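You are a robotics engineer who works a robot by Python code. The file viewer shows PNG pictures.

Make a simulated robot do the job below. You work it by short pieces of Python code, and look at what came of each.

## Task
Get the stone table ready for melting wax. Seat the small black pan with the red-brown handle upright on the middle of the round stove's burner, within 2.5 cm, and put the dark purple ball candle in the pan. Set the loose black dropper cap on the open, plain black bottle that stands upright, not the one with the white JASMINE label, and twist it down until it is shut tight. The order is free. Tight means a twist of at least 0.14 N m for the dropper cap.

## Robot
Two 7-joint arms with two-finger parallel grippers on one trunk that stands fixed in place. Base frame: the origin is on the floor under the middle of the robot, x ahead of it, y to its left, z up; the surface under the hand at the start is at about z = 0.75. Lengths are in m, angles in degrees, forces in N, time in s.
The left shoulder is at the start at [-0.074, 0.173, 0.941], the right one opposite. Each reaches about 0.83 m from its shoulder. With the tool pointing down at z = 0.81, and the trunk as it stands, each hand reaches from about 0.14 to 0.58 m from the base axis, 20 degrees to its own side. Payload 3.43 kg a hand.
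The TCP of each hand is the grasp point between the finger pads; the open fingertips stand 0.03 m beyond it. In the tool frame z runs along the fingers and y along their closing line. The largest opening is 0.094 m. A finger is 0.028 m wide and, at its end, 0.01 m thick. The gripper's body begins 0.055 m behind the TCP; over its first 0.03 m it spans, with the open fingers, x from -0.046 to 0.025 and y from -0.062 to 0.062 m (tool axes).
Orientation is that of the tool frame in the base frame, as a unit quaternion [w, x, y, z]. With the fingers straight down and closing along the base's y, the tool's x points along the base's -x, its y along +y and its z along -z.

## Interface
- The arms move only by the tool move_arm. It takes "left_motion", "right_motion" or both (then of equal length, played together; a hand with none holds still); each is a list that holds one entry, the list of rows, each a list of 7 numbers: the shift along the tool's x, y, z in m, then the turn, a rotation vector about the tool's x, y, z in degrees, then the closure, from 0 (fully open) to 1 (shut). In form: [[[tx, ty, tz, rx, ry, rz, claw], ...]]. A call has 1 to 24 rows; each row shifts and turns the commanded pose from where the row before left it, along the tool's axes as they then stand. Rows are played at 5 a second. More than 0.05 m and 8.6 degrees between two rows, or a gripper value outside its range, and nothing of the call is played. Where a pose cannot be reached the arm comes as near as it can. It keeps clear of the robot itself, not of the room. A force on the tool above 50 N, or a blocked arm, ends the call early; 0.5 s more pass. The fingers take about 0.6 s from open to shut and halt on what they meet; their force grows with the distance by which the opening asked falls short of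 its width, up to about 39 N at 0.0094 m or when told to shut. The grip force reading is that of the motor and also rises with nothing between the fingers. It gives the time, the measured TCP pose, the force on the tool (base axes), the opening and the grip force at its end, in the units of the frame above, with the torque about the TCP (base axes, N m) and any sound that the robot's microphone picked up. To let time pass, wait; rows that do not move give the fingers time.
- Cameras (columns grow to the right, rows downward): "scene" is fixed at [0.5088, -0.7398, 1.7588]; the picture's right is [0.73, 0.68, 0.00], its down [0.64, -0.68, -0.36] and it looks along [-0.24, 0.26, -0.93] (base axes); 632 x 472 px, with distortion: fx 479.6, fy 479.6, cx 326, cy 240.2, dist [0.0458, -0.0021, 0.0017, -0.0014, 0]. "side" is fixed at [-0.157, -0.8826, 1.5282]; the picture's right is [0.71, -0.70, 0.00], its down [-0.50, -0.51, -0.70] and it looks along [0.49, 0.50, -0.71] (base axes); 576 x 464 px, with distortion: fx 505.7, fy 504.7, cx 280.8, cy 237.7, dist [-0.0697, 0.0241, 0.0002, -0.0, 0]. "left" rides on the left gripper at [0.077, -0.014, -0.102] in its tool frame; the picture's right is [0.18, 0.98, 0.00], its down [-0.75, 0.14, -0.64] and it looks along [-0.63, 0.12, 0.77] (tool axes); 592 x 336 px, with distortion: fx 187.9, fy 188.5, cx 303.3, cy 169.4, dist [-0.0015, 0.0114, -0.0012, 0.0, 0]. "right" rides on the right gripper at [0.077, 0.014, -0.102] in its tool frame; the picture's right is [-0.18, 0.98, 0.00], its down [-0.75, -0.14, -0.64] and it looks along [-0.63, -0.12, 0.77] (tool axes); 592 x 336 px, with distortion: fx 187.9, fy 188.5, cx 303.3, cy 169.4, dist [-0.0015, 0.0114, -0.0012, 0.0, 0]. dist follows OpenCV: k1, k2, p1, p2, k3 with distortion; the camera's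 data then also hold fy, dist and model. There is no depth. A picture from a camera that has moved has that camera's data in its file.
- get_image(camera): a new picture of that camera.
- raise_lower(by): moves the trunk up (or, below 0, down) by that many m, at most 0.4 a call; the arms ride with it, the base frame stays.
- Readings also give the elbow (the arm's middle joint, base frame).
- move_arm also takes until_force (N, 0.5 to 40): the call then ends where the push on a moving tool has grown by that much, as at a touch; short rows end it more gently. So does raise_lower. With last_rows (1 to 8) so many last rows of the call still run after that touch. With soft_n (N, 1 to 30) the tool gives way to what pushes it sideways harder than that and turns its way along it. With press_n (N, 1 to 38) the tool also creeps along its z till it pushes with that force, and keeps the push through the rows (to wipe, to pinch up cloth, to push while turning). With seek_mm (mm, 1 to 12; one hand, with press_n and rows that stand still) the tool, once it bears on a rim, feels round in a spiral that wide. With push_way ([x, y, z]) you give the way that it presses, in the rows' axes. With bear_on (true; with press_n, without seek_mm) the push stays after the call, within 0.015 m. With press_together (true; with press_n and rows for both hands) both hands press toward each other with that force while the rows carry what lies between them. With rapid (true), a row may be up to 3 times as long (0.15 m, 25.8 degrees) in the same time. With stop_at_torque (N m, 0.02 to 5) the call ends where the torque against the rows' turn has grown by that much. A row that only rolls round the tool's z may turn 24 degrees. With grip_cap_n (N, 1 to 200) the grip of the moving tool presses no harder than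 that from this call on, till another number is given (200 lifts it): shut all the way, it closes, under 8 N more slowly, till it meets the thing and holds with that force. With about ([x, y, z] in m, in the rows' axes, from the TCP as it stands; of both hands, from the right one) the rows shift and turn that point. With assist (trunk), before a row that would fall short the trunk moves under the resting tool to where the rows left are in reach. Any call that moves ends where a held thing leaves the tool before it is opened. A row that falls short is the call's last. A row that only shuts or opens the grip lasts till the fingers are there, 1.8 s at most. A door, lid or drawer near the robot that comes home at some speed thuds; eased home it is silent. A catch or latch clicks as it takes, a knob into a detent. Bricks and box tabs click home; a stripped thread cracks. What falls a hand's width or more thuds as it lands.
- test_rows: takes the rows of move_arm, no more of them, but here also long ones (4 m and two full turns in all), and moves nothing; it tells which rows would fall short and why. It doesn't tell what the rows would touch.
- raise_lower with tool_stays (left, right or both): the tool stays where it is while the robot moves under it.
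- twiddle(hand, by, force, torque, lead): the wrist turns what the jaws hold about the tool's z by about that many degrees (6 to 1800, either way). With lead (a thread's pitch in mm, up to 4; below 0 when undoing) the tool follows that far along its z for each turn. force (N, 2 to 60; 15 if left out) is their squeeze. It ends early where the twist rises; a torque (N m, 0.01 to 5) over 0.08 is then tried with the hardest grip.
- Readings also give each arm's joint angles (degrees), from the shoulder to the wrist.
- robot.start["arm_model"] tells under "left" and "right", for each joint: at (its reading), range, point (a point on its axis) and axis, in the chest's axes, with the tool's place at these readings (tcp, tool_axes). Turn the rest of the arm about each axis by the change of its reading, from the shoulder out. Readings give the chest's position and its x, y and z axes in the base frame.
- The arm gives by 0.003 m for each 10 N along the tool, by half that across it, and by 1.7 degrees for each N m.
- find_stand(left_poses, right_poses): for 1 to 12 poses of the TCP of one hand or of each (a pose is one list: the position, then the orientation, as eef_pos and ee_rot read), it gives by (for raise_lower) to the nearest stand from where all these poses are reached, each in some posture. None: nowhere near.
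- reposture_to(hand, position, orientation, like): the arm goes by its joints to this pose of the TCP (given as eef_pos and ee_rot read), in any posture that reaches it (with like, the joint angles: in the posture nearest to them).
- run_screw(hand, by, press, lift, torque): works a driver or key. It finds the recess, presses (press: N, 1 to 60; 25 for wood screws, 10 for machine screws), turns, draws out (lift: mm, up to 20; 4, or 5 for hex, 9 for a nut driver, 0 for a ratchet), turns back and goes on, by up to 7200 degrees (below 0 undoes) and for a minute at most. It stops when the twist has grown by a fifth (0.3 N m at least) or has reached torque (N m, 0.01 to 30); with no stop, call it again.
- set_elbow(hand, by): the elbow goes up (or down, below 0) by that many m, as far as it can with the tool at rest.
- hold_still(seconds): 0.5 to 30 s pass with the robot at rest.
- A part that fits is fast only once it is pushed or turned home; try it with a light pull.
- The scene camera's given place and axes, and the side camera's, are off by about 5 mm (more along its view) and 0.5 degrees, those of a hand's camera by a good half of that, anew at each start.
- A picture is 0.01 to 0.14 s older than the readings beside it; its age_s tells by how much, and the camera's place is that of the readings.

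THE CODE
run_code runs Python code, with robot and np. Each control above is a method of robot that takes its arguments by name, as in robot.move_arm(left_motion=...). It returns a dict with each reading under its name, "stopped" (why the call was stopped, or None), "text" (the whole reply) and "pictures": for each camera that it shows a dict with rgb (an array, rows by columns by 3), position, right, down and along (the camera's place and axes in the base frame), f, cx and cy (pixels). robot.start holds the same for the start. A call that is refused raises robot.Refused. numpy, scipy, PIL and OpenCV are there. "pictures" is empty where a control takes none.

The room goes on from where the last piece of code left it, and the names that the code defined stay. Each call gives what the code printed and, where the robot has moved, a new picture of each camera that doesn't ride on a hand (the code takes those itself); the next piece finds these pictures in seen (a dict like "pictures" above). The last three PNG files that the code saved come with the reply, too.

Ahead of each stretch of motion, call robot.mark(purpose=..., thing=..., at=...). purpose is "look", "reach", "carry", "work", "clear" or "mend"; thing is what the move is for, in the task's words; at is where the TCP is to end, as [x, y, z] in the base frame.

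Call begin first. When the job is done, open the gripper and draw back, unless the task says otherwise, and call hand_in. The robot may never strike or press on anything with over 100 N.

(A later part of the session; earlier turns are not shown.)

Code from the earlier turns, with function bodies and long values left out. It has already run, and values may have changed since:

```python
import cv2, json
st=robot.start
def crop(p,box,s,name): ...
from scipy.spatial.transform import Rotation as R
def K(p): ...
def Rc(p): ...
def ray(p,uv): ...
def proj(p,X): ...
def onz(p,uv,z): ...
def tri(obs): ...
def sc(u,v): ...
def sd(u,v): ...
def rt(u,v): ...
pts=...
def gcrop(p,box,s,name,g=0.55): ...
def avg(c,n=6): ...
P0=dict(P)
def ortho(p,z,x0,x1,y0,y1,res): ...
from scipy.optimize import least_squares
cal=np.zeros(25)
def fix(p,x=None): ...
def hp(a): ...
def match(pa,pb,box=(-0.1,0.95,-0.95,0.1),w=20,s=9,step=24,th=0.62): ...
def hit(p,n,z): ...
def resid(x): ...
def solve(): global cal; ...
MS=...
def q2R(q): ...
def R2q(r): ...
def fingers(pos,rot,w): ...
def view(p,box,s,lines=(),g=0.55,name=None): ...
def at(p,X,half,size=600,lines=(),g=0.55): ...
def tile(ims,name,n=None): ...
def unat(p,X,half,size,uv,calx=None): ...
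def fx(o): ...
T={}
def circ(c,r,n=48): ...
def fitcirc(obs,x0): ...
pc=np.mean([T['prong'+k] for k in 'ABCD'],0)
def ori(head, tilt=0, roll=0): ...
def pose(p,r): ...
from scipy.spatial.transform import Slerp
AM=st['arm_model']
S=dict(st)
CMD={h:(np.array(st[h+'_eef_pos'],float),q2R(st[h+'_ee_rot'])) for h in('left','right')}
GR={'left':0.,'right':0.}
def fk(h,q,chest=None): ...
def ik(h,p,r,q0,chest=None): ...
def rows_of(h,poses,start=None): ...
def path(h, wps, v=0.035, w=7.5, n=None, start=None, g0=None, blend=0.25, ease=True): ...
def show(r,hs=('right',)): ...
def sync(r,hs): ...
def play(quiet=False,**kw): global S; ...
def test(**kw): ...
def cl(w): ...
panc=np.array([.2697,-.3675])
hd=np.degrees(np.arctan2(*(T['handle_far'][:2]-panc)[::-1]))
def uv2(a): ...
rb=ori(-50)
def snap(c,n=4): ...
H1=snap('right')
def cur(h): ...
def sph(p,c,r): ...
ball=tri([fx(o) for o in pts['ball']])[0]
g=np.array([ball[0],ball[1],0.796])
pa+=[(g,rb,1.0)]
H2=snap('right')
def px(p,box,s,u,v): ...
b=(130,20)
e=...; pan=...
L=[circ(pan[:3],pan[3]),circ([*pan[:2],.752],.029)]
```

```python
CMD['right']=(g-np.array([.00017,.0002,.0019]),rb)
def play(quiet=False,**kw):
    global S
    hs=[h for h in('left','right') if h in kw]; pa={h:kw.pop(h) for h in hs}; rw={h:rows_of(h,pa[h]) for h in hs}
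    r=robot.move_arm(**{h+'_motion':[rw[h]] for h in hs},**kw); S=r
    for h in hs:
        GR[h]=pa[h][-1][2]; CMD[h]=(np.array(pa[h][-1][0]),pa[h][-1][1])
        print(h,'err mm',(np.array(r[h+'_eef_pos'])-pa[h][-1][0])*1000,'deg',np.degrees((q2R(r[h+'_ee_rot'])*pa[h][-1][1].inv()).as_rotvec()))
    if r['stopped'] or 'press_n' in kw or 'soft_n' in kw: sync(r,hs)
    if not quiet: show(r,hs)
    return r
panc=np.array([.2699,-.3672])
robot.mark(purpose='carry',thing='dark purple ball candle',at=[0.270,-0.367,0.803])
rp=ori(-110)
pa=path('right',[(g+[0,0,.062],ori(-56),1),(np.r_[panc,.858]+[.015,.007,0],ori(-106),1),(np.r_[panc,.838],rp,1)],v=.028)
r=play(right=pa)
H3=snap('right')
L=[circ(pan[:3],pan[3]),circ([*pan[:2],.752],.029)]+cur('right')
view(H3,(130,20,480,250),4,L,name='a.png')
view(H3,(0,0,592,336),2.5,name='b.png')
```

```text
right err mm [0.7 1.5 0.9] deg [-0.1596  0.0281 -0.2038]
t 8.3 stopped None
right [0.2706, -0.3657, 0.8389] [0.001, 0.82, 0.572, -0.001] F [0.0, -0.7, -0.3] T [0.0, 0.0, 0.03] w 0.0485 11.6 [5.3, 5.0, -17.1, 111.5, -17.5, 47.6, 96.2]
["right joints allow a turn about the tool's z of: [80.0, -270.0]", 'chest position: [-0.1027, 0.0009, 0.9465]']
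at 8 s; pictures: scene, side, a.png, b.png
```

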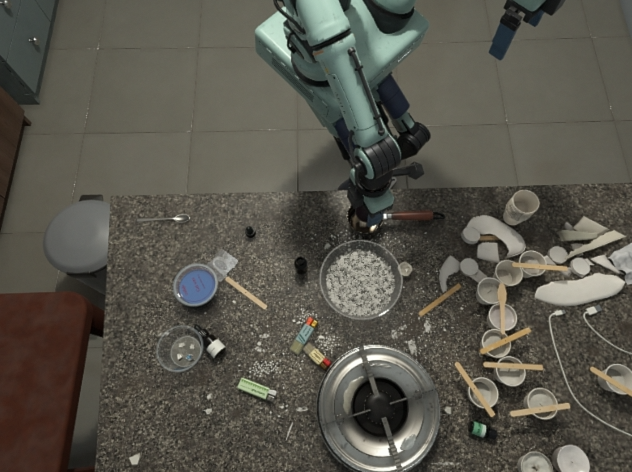

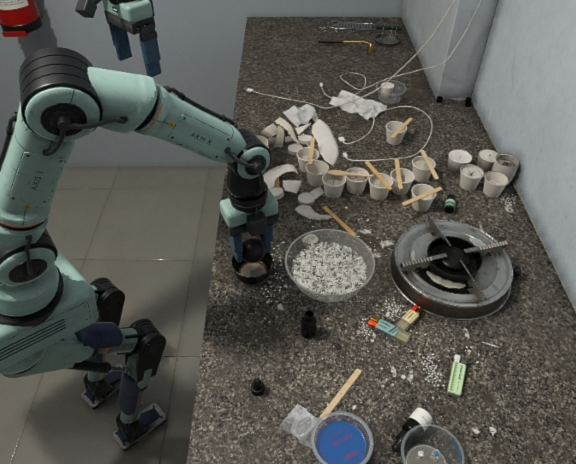

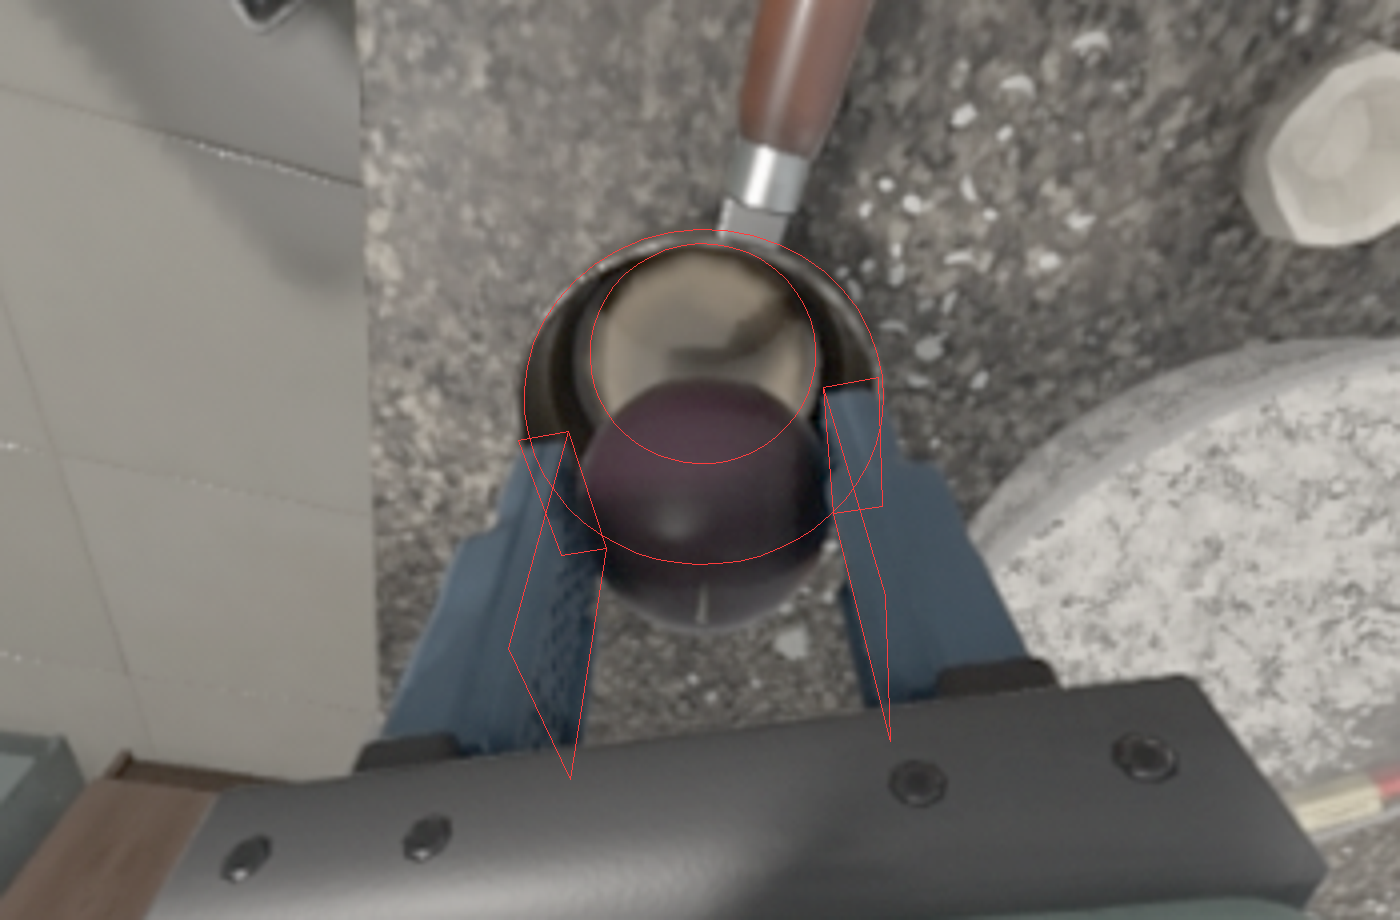

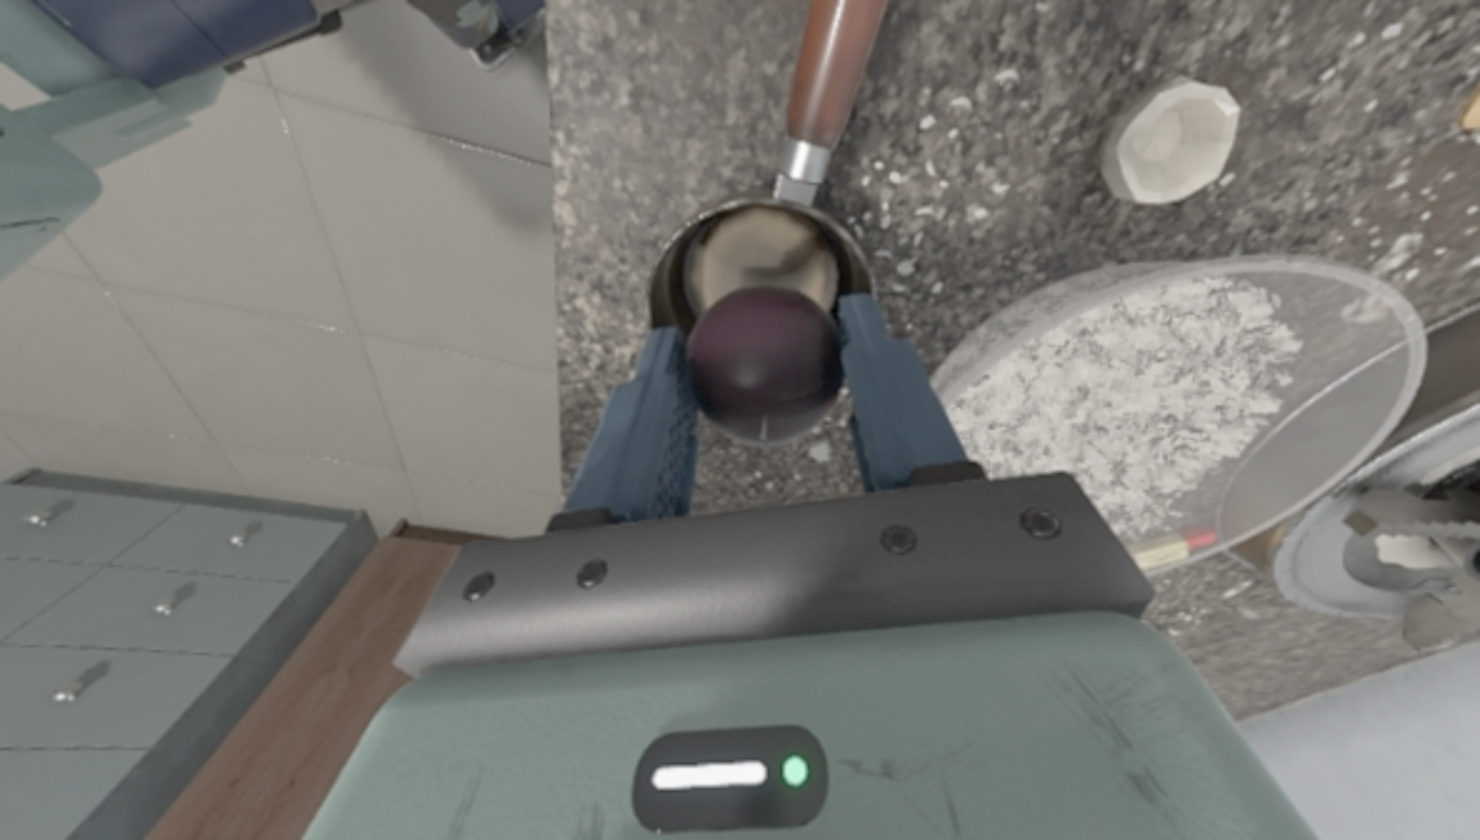

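```python
tgt=np.array([.2690,-.3680,.802])
r=play(right=path('right',[(tgt,rp,1)],v=.008),until_force=2.5)
H4=snap('right')
view(H4,(180,50,430,220),5,name='a.png')
```

```text
right err mm [ 1.5  1.1 14. ] deg [-0.0939 -0.0658 -0.0441]
t 10.2 stopped stopped in row 6 (right hand): the force on the tool changed by as much as was asked; the commanded pose now lies on the row's line, as far along as the tool got
right [0.2705, -0.3669, 0.816] [0.001, 0.819, 0.573, 0.0] F [0.2, 0.3, 0.3] T [-0.03, -0.01, 0.01] w 0.0485 11.5 [6.2, 7.6, -17.6, 112.7, -17.0, 43.6, 95.6]
["right joints allow a turn about the tool's z of: [80.0, -270.0]", 'chest position: [-0.1028, 0.001, 0.9465]', "stopped in row 6 (right hand): the force on the tool changed by as much as was asked; the commanded pose now lies on the row's line, as far along as the tool got"]
at 10 s; pictures: scene, side, a.png
```

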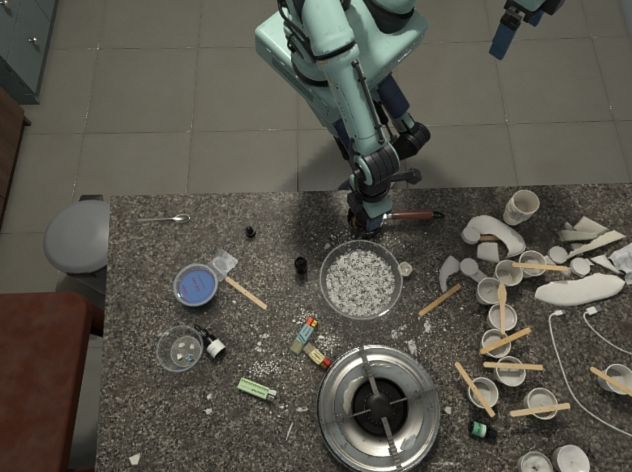

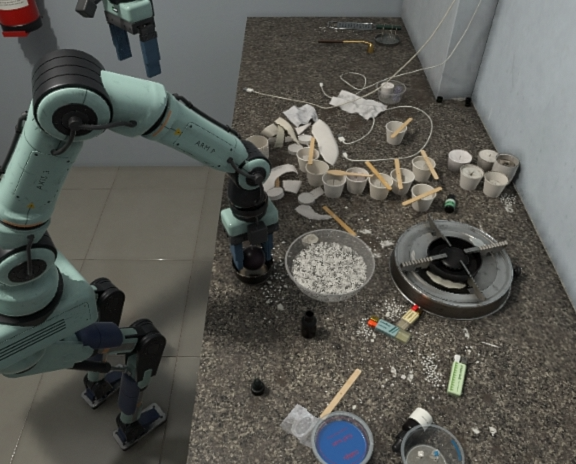

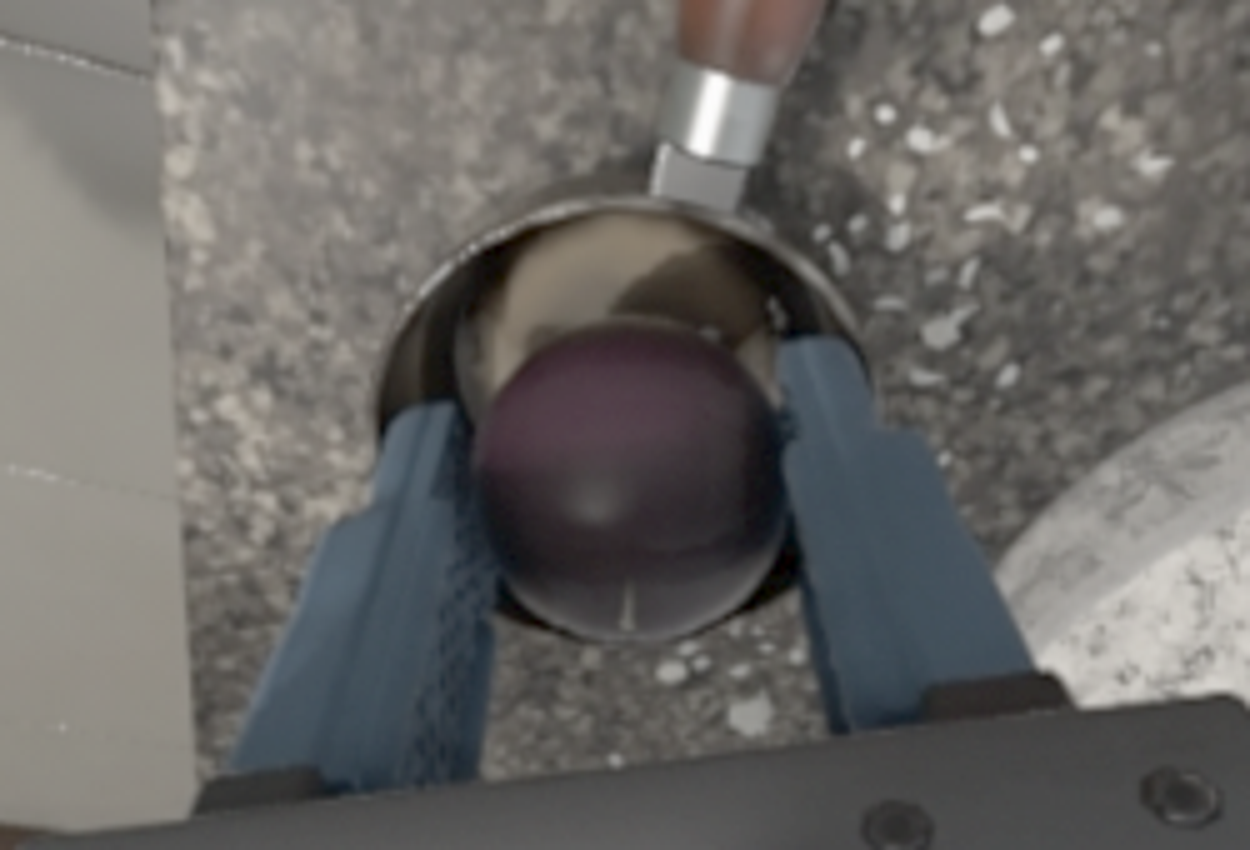

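```python
b=(180,50)
rim=[(385,365),(420,295),(470,248),(545,213),(620,203),(700,210),(770,245),(830,300),(862,360),(775,603),(520,620)]
for z in(.781,.783,.785):
    X=np.array([onz(*px(H4,b,5,*x),z) for x in rim])
    s=least_squares(lambda c:np.linalg.norm(X[:,:2]-c[:2],axis=1)-c[2],[.27,-.367,.04]);print(z,s.x,(s.fun*1000).round(1))
for c in('scene','side'):
    for H in(H3,):
        m=match(P0[c],H)
        if m: print(c,len(m[2]),np.median(hit(fix(m[0]),m[2],cal[24])-hit(fix(m[1]),m[3],cal[24]),0)*1000)
sN=snap('scene');dN=snap('side')
tile([at(p,[.29,-.35,.78],.09,600) for p in(P0['scene'],sN,P0['side'],dN)],'a.png',2)
view(H4,(180,50,430,220),5,cur('right')+[circ([.2705,-.3669,.784],.037)],name='b.png')
```

```text
0.781 [ 0.266  -0.3713  0.0417] [-0.2  0.2  0.3  0.2 -0.   0.3 -0.3 -0.4 -0.5  0.9 -0.6]
0.783 [ 0.2666 -0.3702  0.0411] [-0.2  0.2  0.3  0.2 -0.   0.3 -0.2 -0.4 -0.5  0.9 -0.6]
0.785 [ 0.2672 -0.3692  0.0405] [-0.2  0.2  0.3  0.2 -0.   0.3 -0.2 -0.4 -0.5  0.9 -0.6]
scene 8 [2.581  1.3064]
side 11 [2.8167 1.0533]
at 10 s; pictures: a.png, b.png
```

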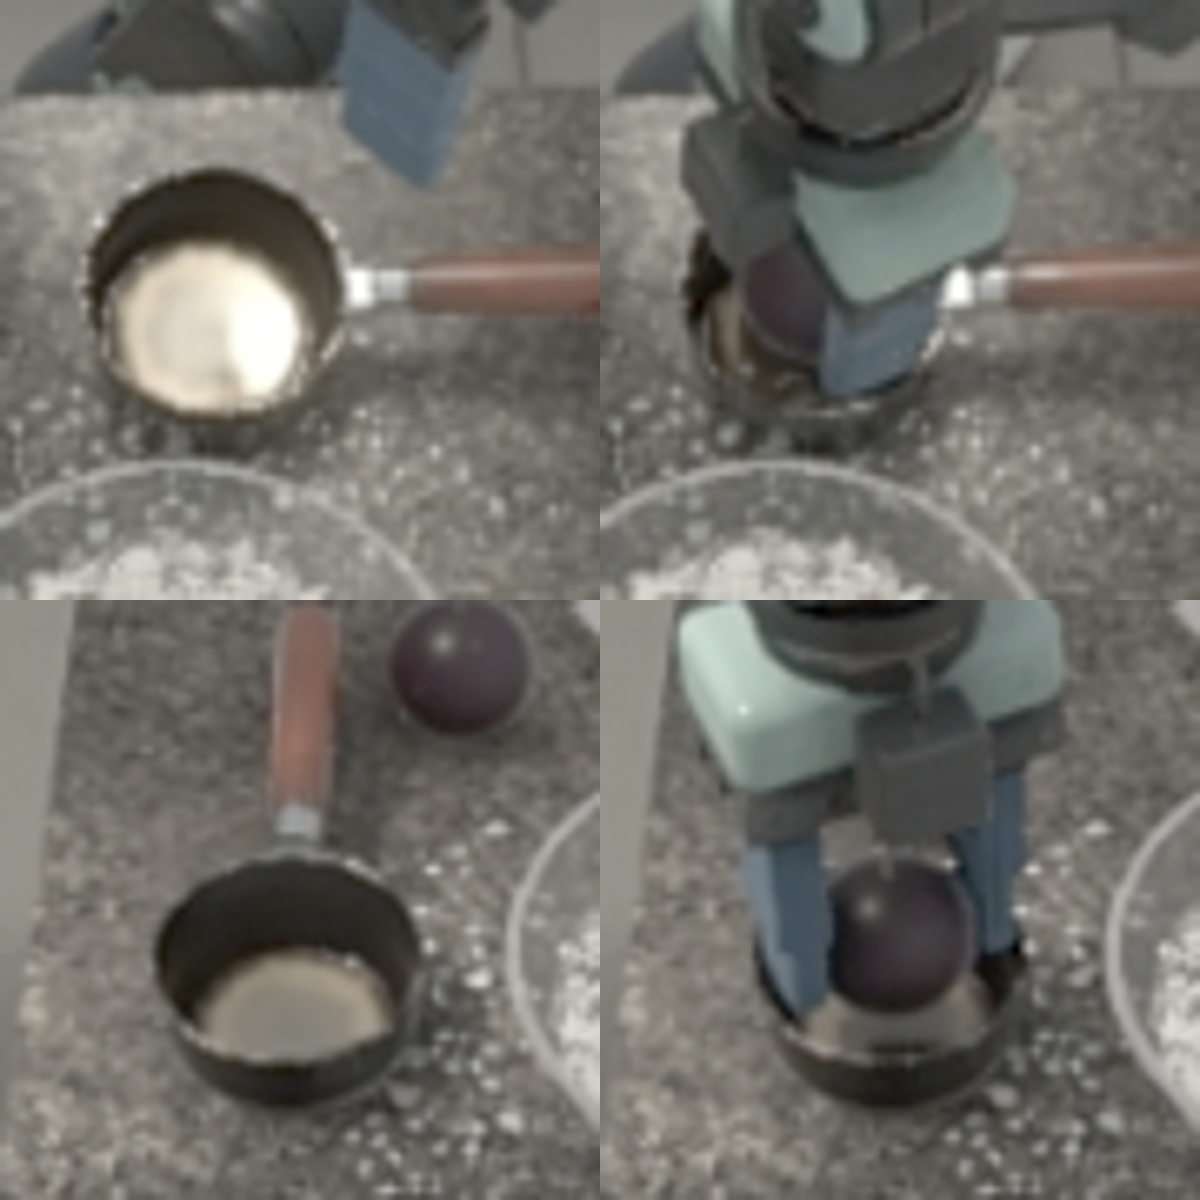

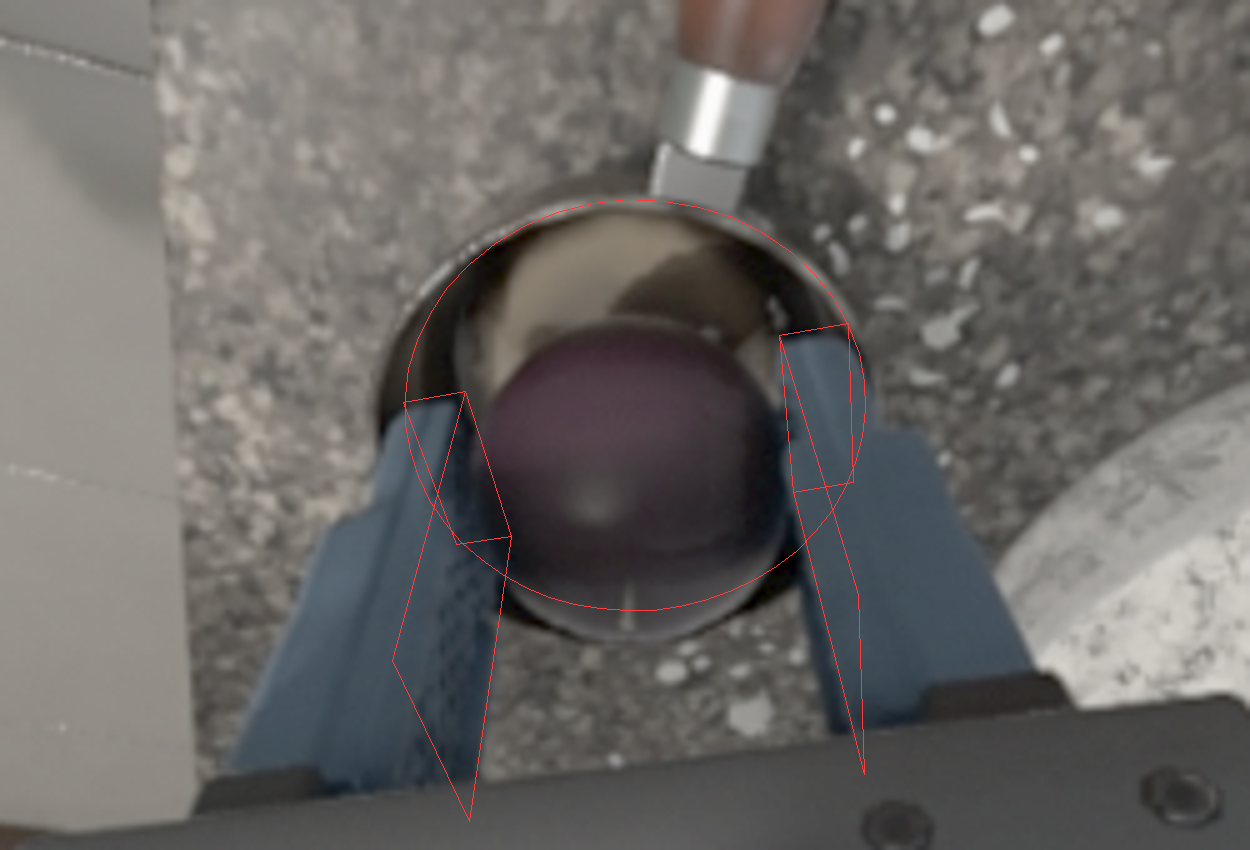

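```python
p0=CMD['right'][0]; r0=CMD['right'][1]
d=np.array([-.0028,-.0016,0])
pa=[(p0+d+[0,0,.0003],r0,1),(p0+d+[0,0,-.002],r0,1)]+[(p0+d+[0,0,-z],r0,1) for z in(.005,.008,.011,.013)]
r=play(right=pa,until_force=2.5)
H4=snap('right')
view(H4,(180,50,430,220),5,name='a.png')
```

```text
right err mm [ 0.8 -1.7 13.5] deg [-0.0657  0.0939 -0.0001]
t 11.5 stopped stopped in row 4 (right hand): the force on the tool changed by as much as was asked; the commanded pose now lies on the row's line, as far along as the tool got
right [0.2685, -0.3702, 0.8165] [0.001, 0.819, 0.573, -0.001] F [-0.1, 0.3, -1.1] T [-0.01, -0.01, 0.02] w 0.0485 11.5 [6.4, 7.4, -17.8, 112.9, -17.0, 43.5, 95.1]
["right joints allow a turn about the tool's z of: [80.0, -270.0]", 'chest position: [-0.1027, 0.0009, 0.9465]', "stopped in row 4 (right hand): the force on the tool changed by as much as was asked; the commanded pose now lies on the row's line, as far along as the tool got"]
at 12 s; pictures: scene, side, a.png
```

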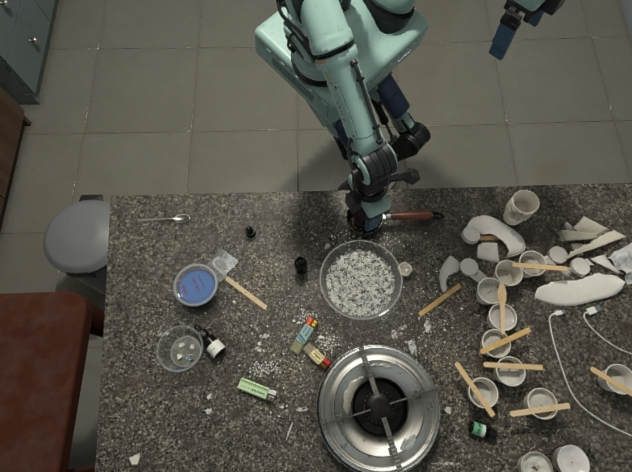

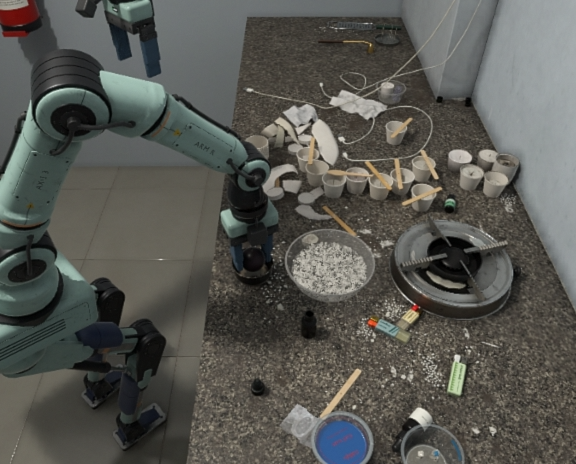

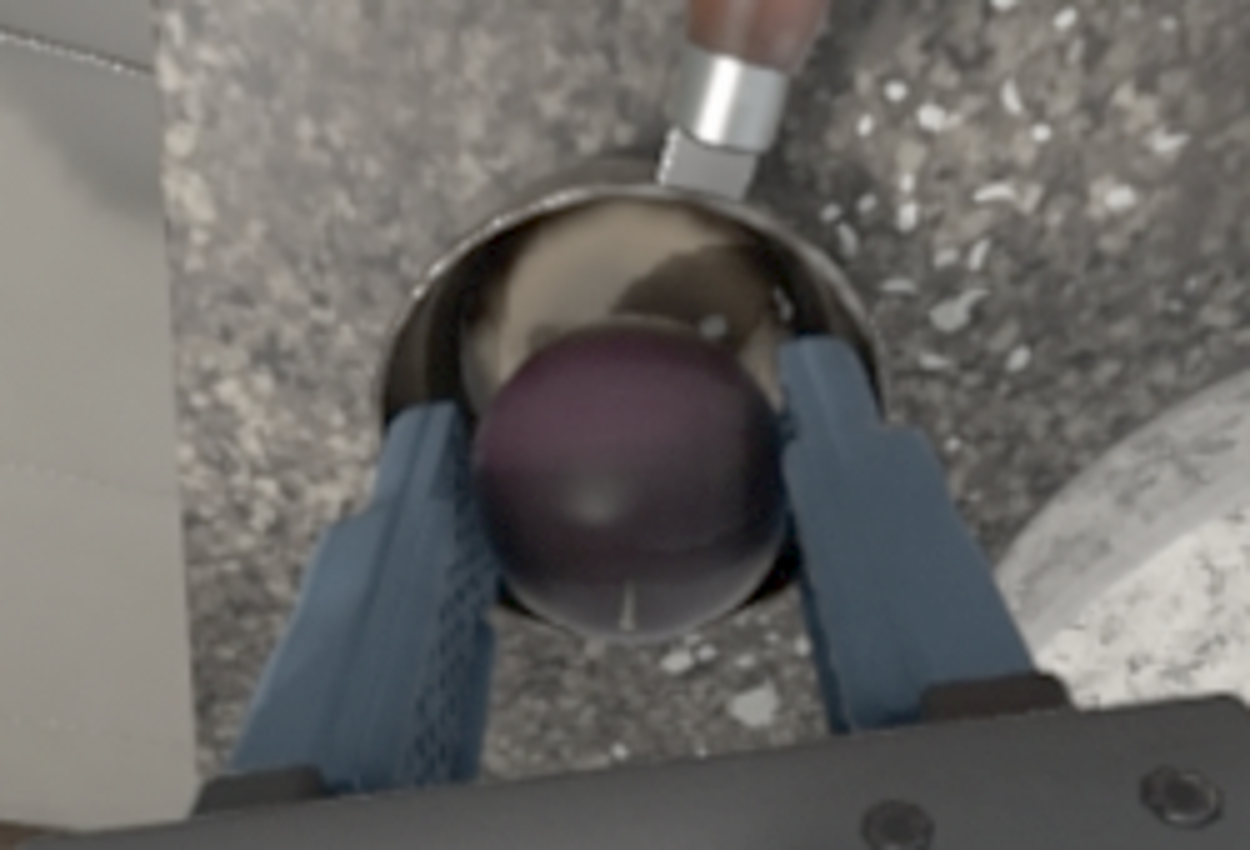

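```python
p0,r0=CMD['right']
robot.mark(purpose='clear',thing='dark purple ball candle',at=[float(x) for x in p0])
r=play(right=[(p0,r0,cl(.054)),(p0,r0,cl(.054)),(p0,r0,cl(.054))])
H5=snap('right');sN=snap('scene');dN=snap('side')
view(H5,(180,0,430,220),5,name='a.png')
b=(130,20)
hn,e1=tri([fx(o) for o in pts['handle_near']]+[px(H1,b,4,272,288)]);hf,e2=tri([fx(o) for o in pts['handle_far']]+[px(H1,b,4,686,157)]);print(hn,e1,hf,e2)
```

```text
right err mm [ 0.  -0.2  0.2] deg [0. 0. 0.]
t 12.6 stopped None
right [0.2685, -0.3704, 0.8167] [0.001, 0.819, 0.573, -0.001] F [0.4, 0.4, 0.3] T [0.0, 0.04, 0.0] w 0.0535 0.0 [6.5, 7.3, -17.8, 112.9, -16.9, 43.6, 95.1]
["right joints allow a turn about the tool's z of: [80.0, -270.0]", 'chest position: [-0.1027, 0.0009, 0.9465]']
[ 0.3121 -0.3251  0.7875] [0.0014 0.0009 0.0013 0.0019] [ 0.3755 -0.2608  0.7855] [0.0018 0.0016 0.0018 0.0007]
at 13 s; pictures: scene, side, a.png
```

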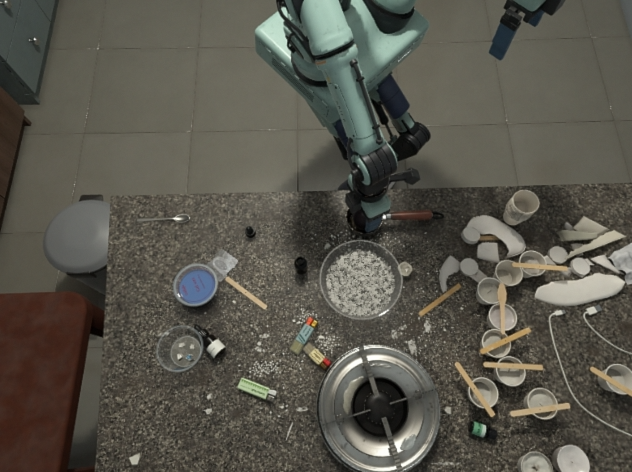

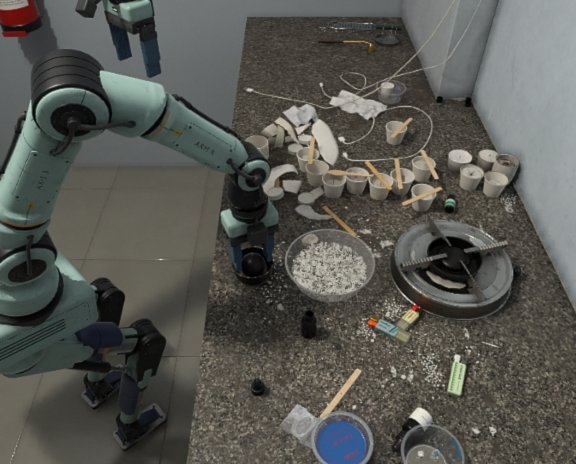

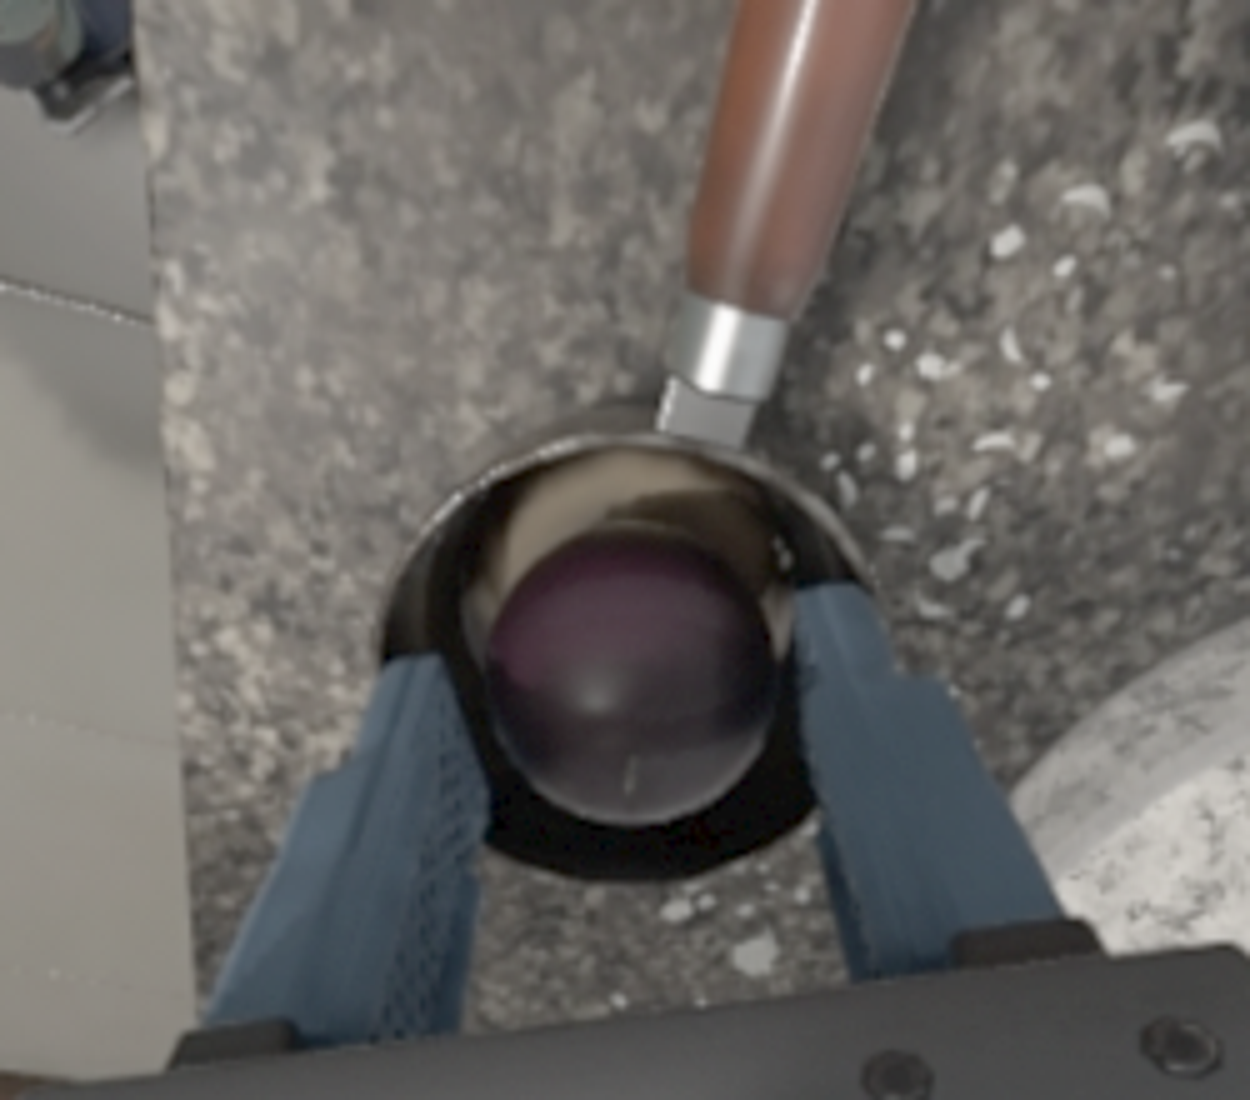

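```python
print('prong A outer',tri([fx(sc(566,708)),fx(sd(768,343))]),'B outer',tri([fx(sc(718,1190)),fx(sd(1188,252))]))
pc=np.mean([tri([fx(o) for o in pts['prong'+k]])[0] for k in 'ABCD'],0);print(pc)
hd=45.4; r1=ori(hd-180,30); gp=np.array([.3312,-.3057,.7855]); g1=gp-.010*r1.apply([0,0,1])
robot.mark(purpose='reach',thing='handle of the small black pan',at=[float(x) for x in g1])
p0,r0=CMD['right']
pa=path('right',[(p0+[0.002,0.003,.032],ori(-112,3),cl(.054)),(g1+[0.004,0.004,.045],r1,cl(.046)),(g1,r1,cl(.046))],v=.022)
r=play(right=pa)
H6=snap('right')
view(H6,(130,0,480,250),4,cur('right')+[np.array([gp-.088*uv2(hd),gp+.04*uv2(hd)]),circ(gp-.088*uv2(hd),.0405)],name='a.png')
```

```text
prong A outer (array([ 0.456 , -0.5883,  0.8003]), array([0.0006, 0.0006])) B outer (array([ 0.6465, -0.7025,  0.8097]), array([0.0038, 0.0038]))
[ 0.5551 -0.6454  0.8043]
right err mm [-0.2108  0.8399 -0.0603] deg [-0.0218 -0.2502  0.0374]
t 15.1 stopped None
right [0.3345, -0.3013, 0.7941] [0.101, 0.892, 0.373, -0.237] F [0.0, 0.6, -0.6] T [-0.03, 0.01, 0.03] w 0.0464 0.0 [-10.8, 32.0, -17.3, 91.8, -34.6, 70.8, 149.5]
["right joints allow a turn about the tool's z of: [50.0, -340.0]", 'chest position: [-0.1027, 0.0009, 0.9465]']
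at 15 s; pictures: scene, side, a.png
```

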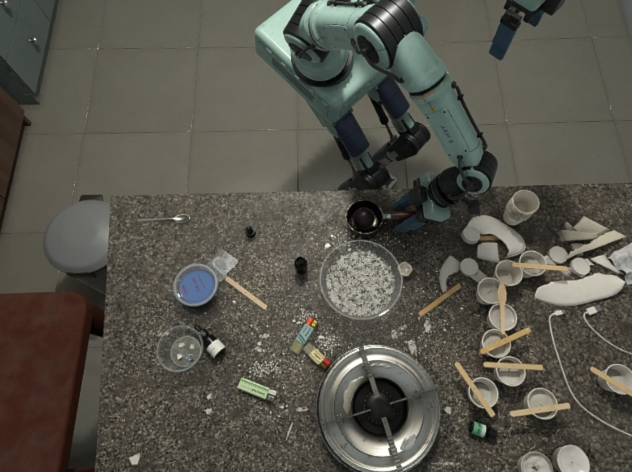

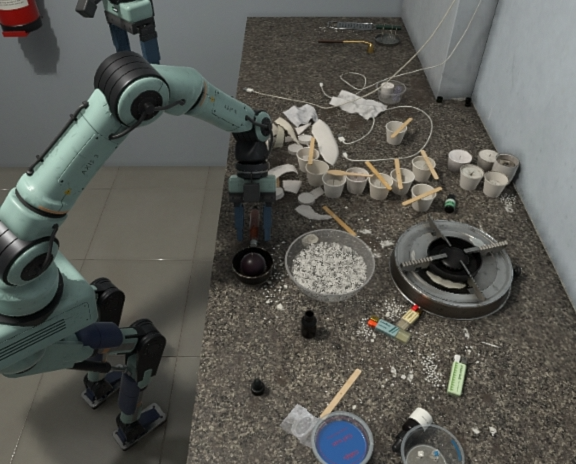

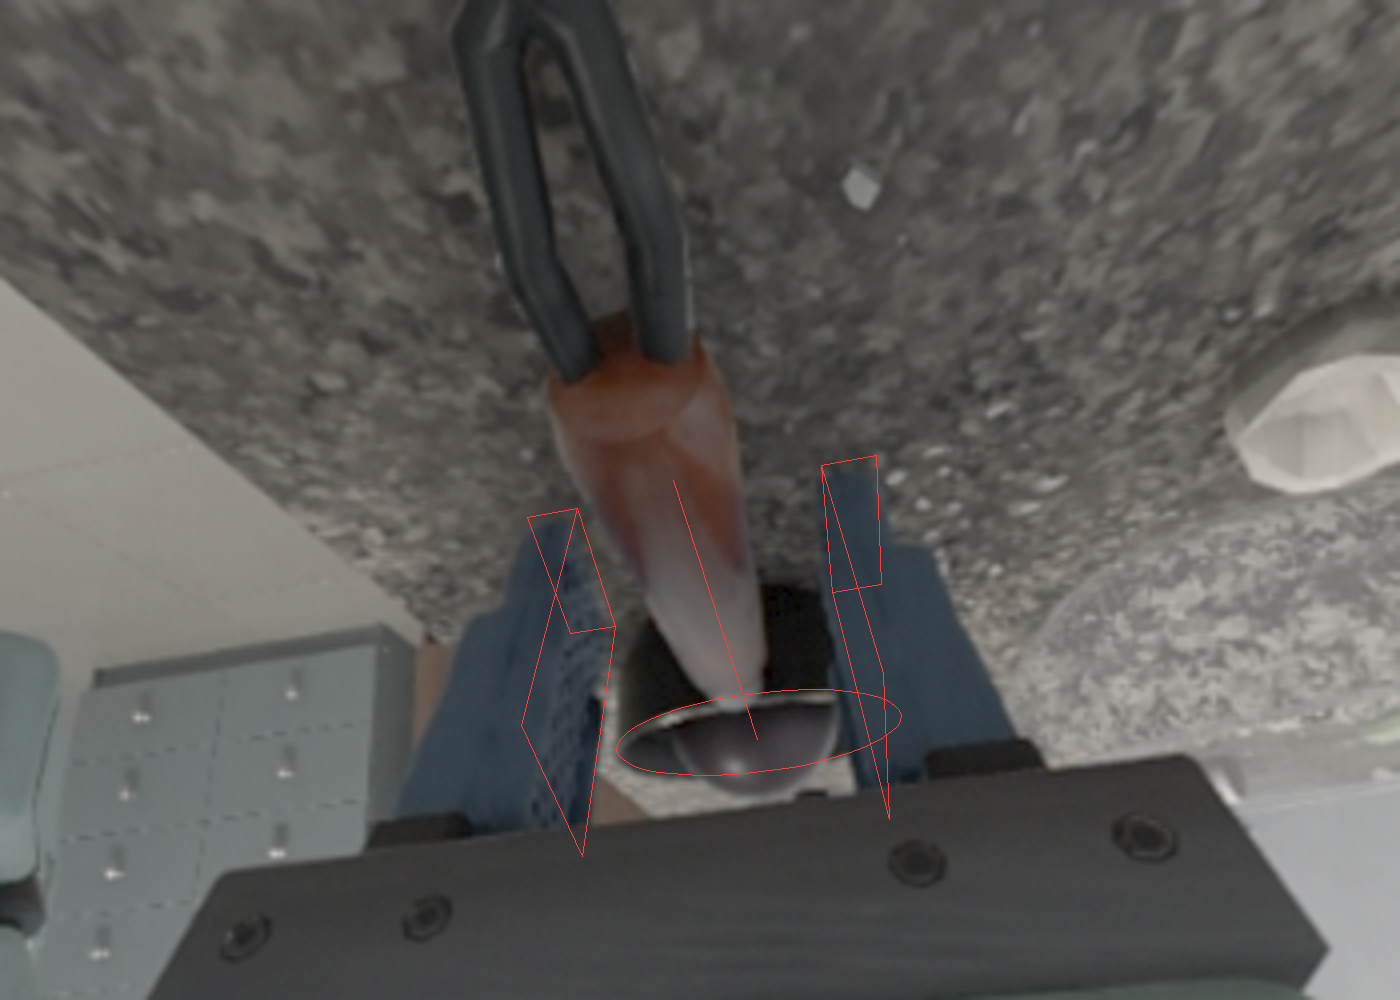

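```python
r=play(right=[(g1,r1,1)],grip_cap_n=200)
H7=snap('right');sN=snap('scene');dN=snap('side');SG=(sN,dN,H7)
r2=ori(-30,30); g2=pc+.088*uv2(150)+[0,0,.7855-.7492]-.010*r2.apply([0,0,1])
pa=path('right',[(g1+[0,0,.085],r1,1),(g1+[0.012,-0.03,.105],ori(hd-180+12,30),1),(g2+[-.004,.008,.045],ori(-33,30),1),(g2+[0,0,.018],r2,1)],v=.022,w=6.5)
print(len(pa)); test(right=pa)
view(H7,(130,0,480,250),4,name='a.png')
```

```text
right err mm [-0.3108  0.8399 -0.1603] deg [ 0.0802 -0.2076  0.0101]
t 15.8 stopped None
right [0.3344, -0.3013, 0.794] [0.1, 0.892, 0.373, -0.237] F [0.1, -0.2, 0.9] T [0.01, 0.0, 0.02] w 0.0212 38.9 [-10.8, 32.0, -17.3, 91.9, -34.5, 70.7, 149.5]
["right joints allow a turn about the tool's z of: [50.0, -340.0]", 'chest position: [-0.1027, 0.0009, 0.9465]']
23
every row is in reach
at 16 s; pictures: scene, side, a.png
```

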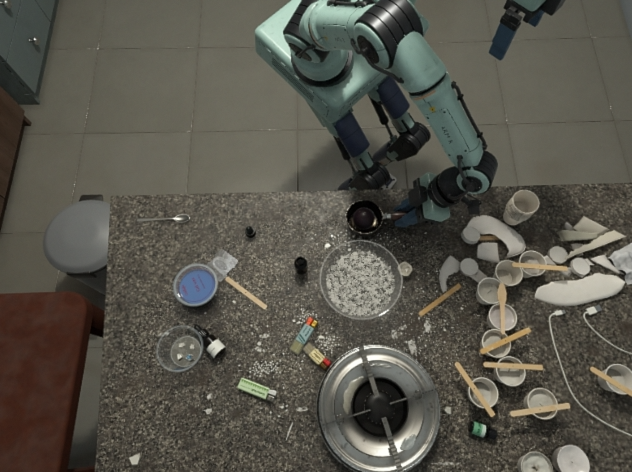

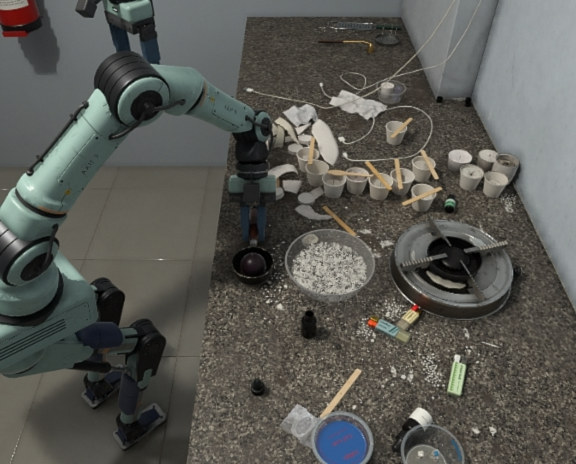

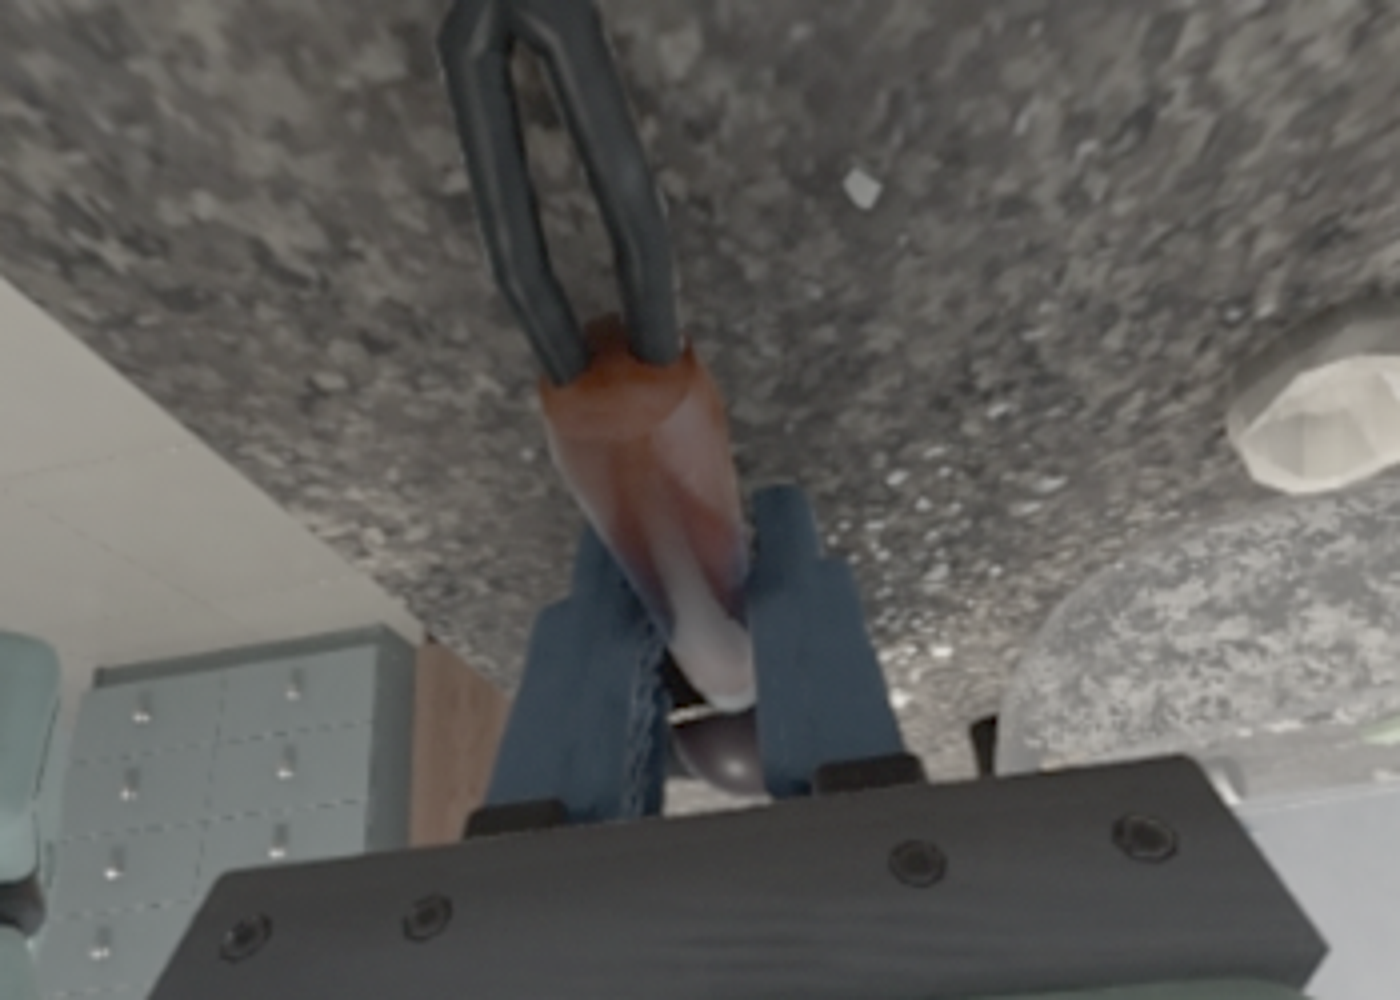

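```python
robot.mark(purpose='carry',thing='small black pan with the ball candle',at=[float(x) for x in g2])
r=play(right=pa[:3])
H8=snap('right',2)
t=H7['rgb'][60:120,258:312].astype(np.float32); t=t[...,0]-t[...,2]
a=H8['rgb'][20:160,238:332].astype(np.float32); a=a[...,0]-a[...,2]
m=cv2.minMaxLoc(cv2.matchTemplate(a,t,cv2.TM_CCOEFF_NORMED)); sh=np.array(m[3])-[20,40]; print(m[1],sh)
if m[1]>.8 and np.abs(sh).max()<=5:
    r=play(right=pa[3:])
    H8=snap('right')
sN=snap('scene');dN=snap('side')
pcn=np.array(S['right_eef_pos'])+q2R(S['right_ee_rot']).apply(r1.inv().apply(gp-.088*uv2(hd)-g1))
L=[circ(pcn,.0405),[pcn]]
tile([at(sN,pcn,.11,800,L),at(dN,pcn,.11,800,L)],'b.png')
view(H8,(130,0,480,250),4,name='a.png')
```

```text
right err mm [-0.8108  1.7399  0.2256] deg [ 0.1491 -0.6591  0.0833]
t 16.9 stopped None
right [0.3339, -0.3004, 0.8414] [0.101, 0.892, 0.373, -0.233] F [-0.3, -0.1, -2.8] T [0.13, -0.12, 0.02] w 0.0182 39.9 [-13.1, 27.2, -17.4, 90.4, -34.1, 76.7, 147.4]
["right joints allow a turn about the tool's z of: [30.0, -330.0]", 'chest position: [-0.1026, 0.0009, 0.9465]']
0.937049925327301 [2 6]
at 17 s; pictures: scene, side, b.png, a.png
```

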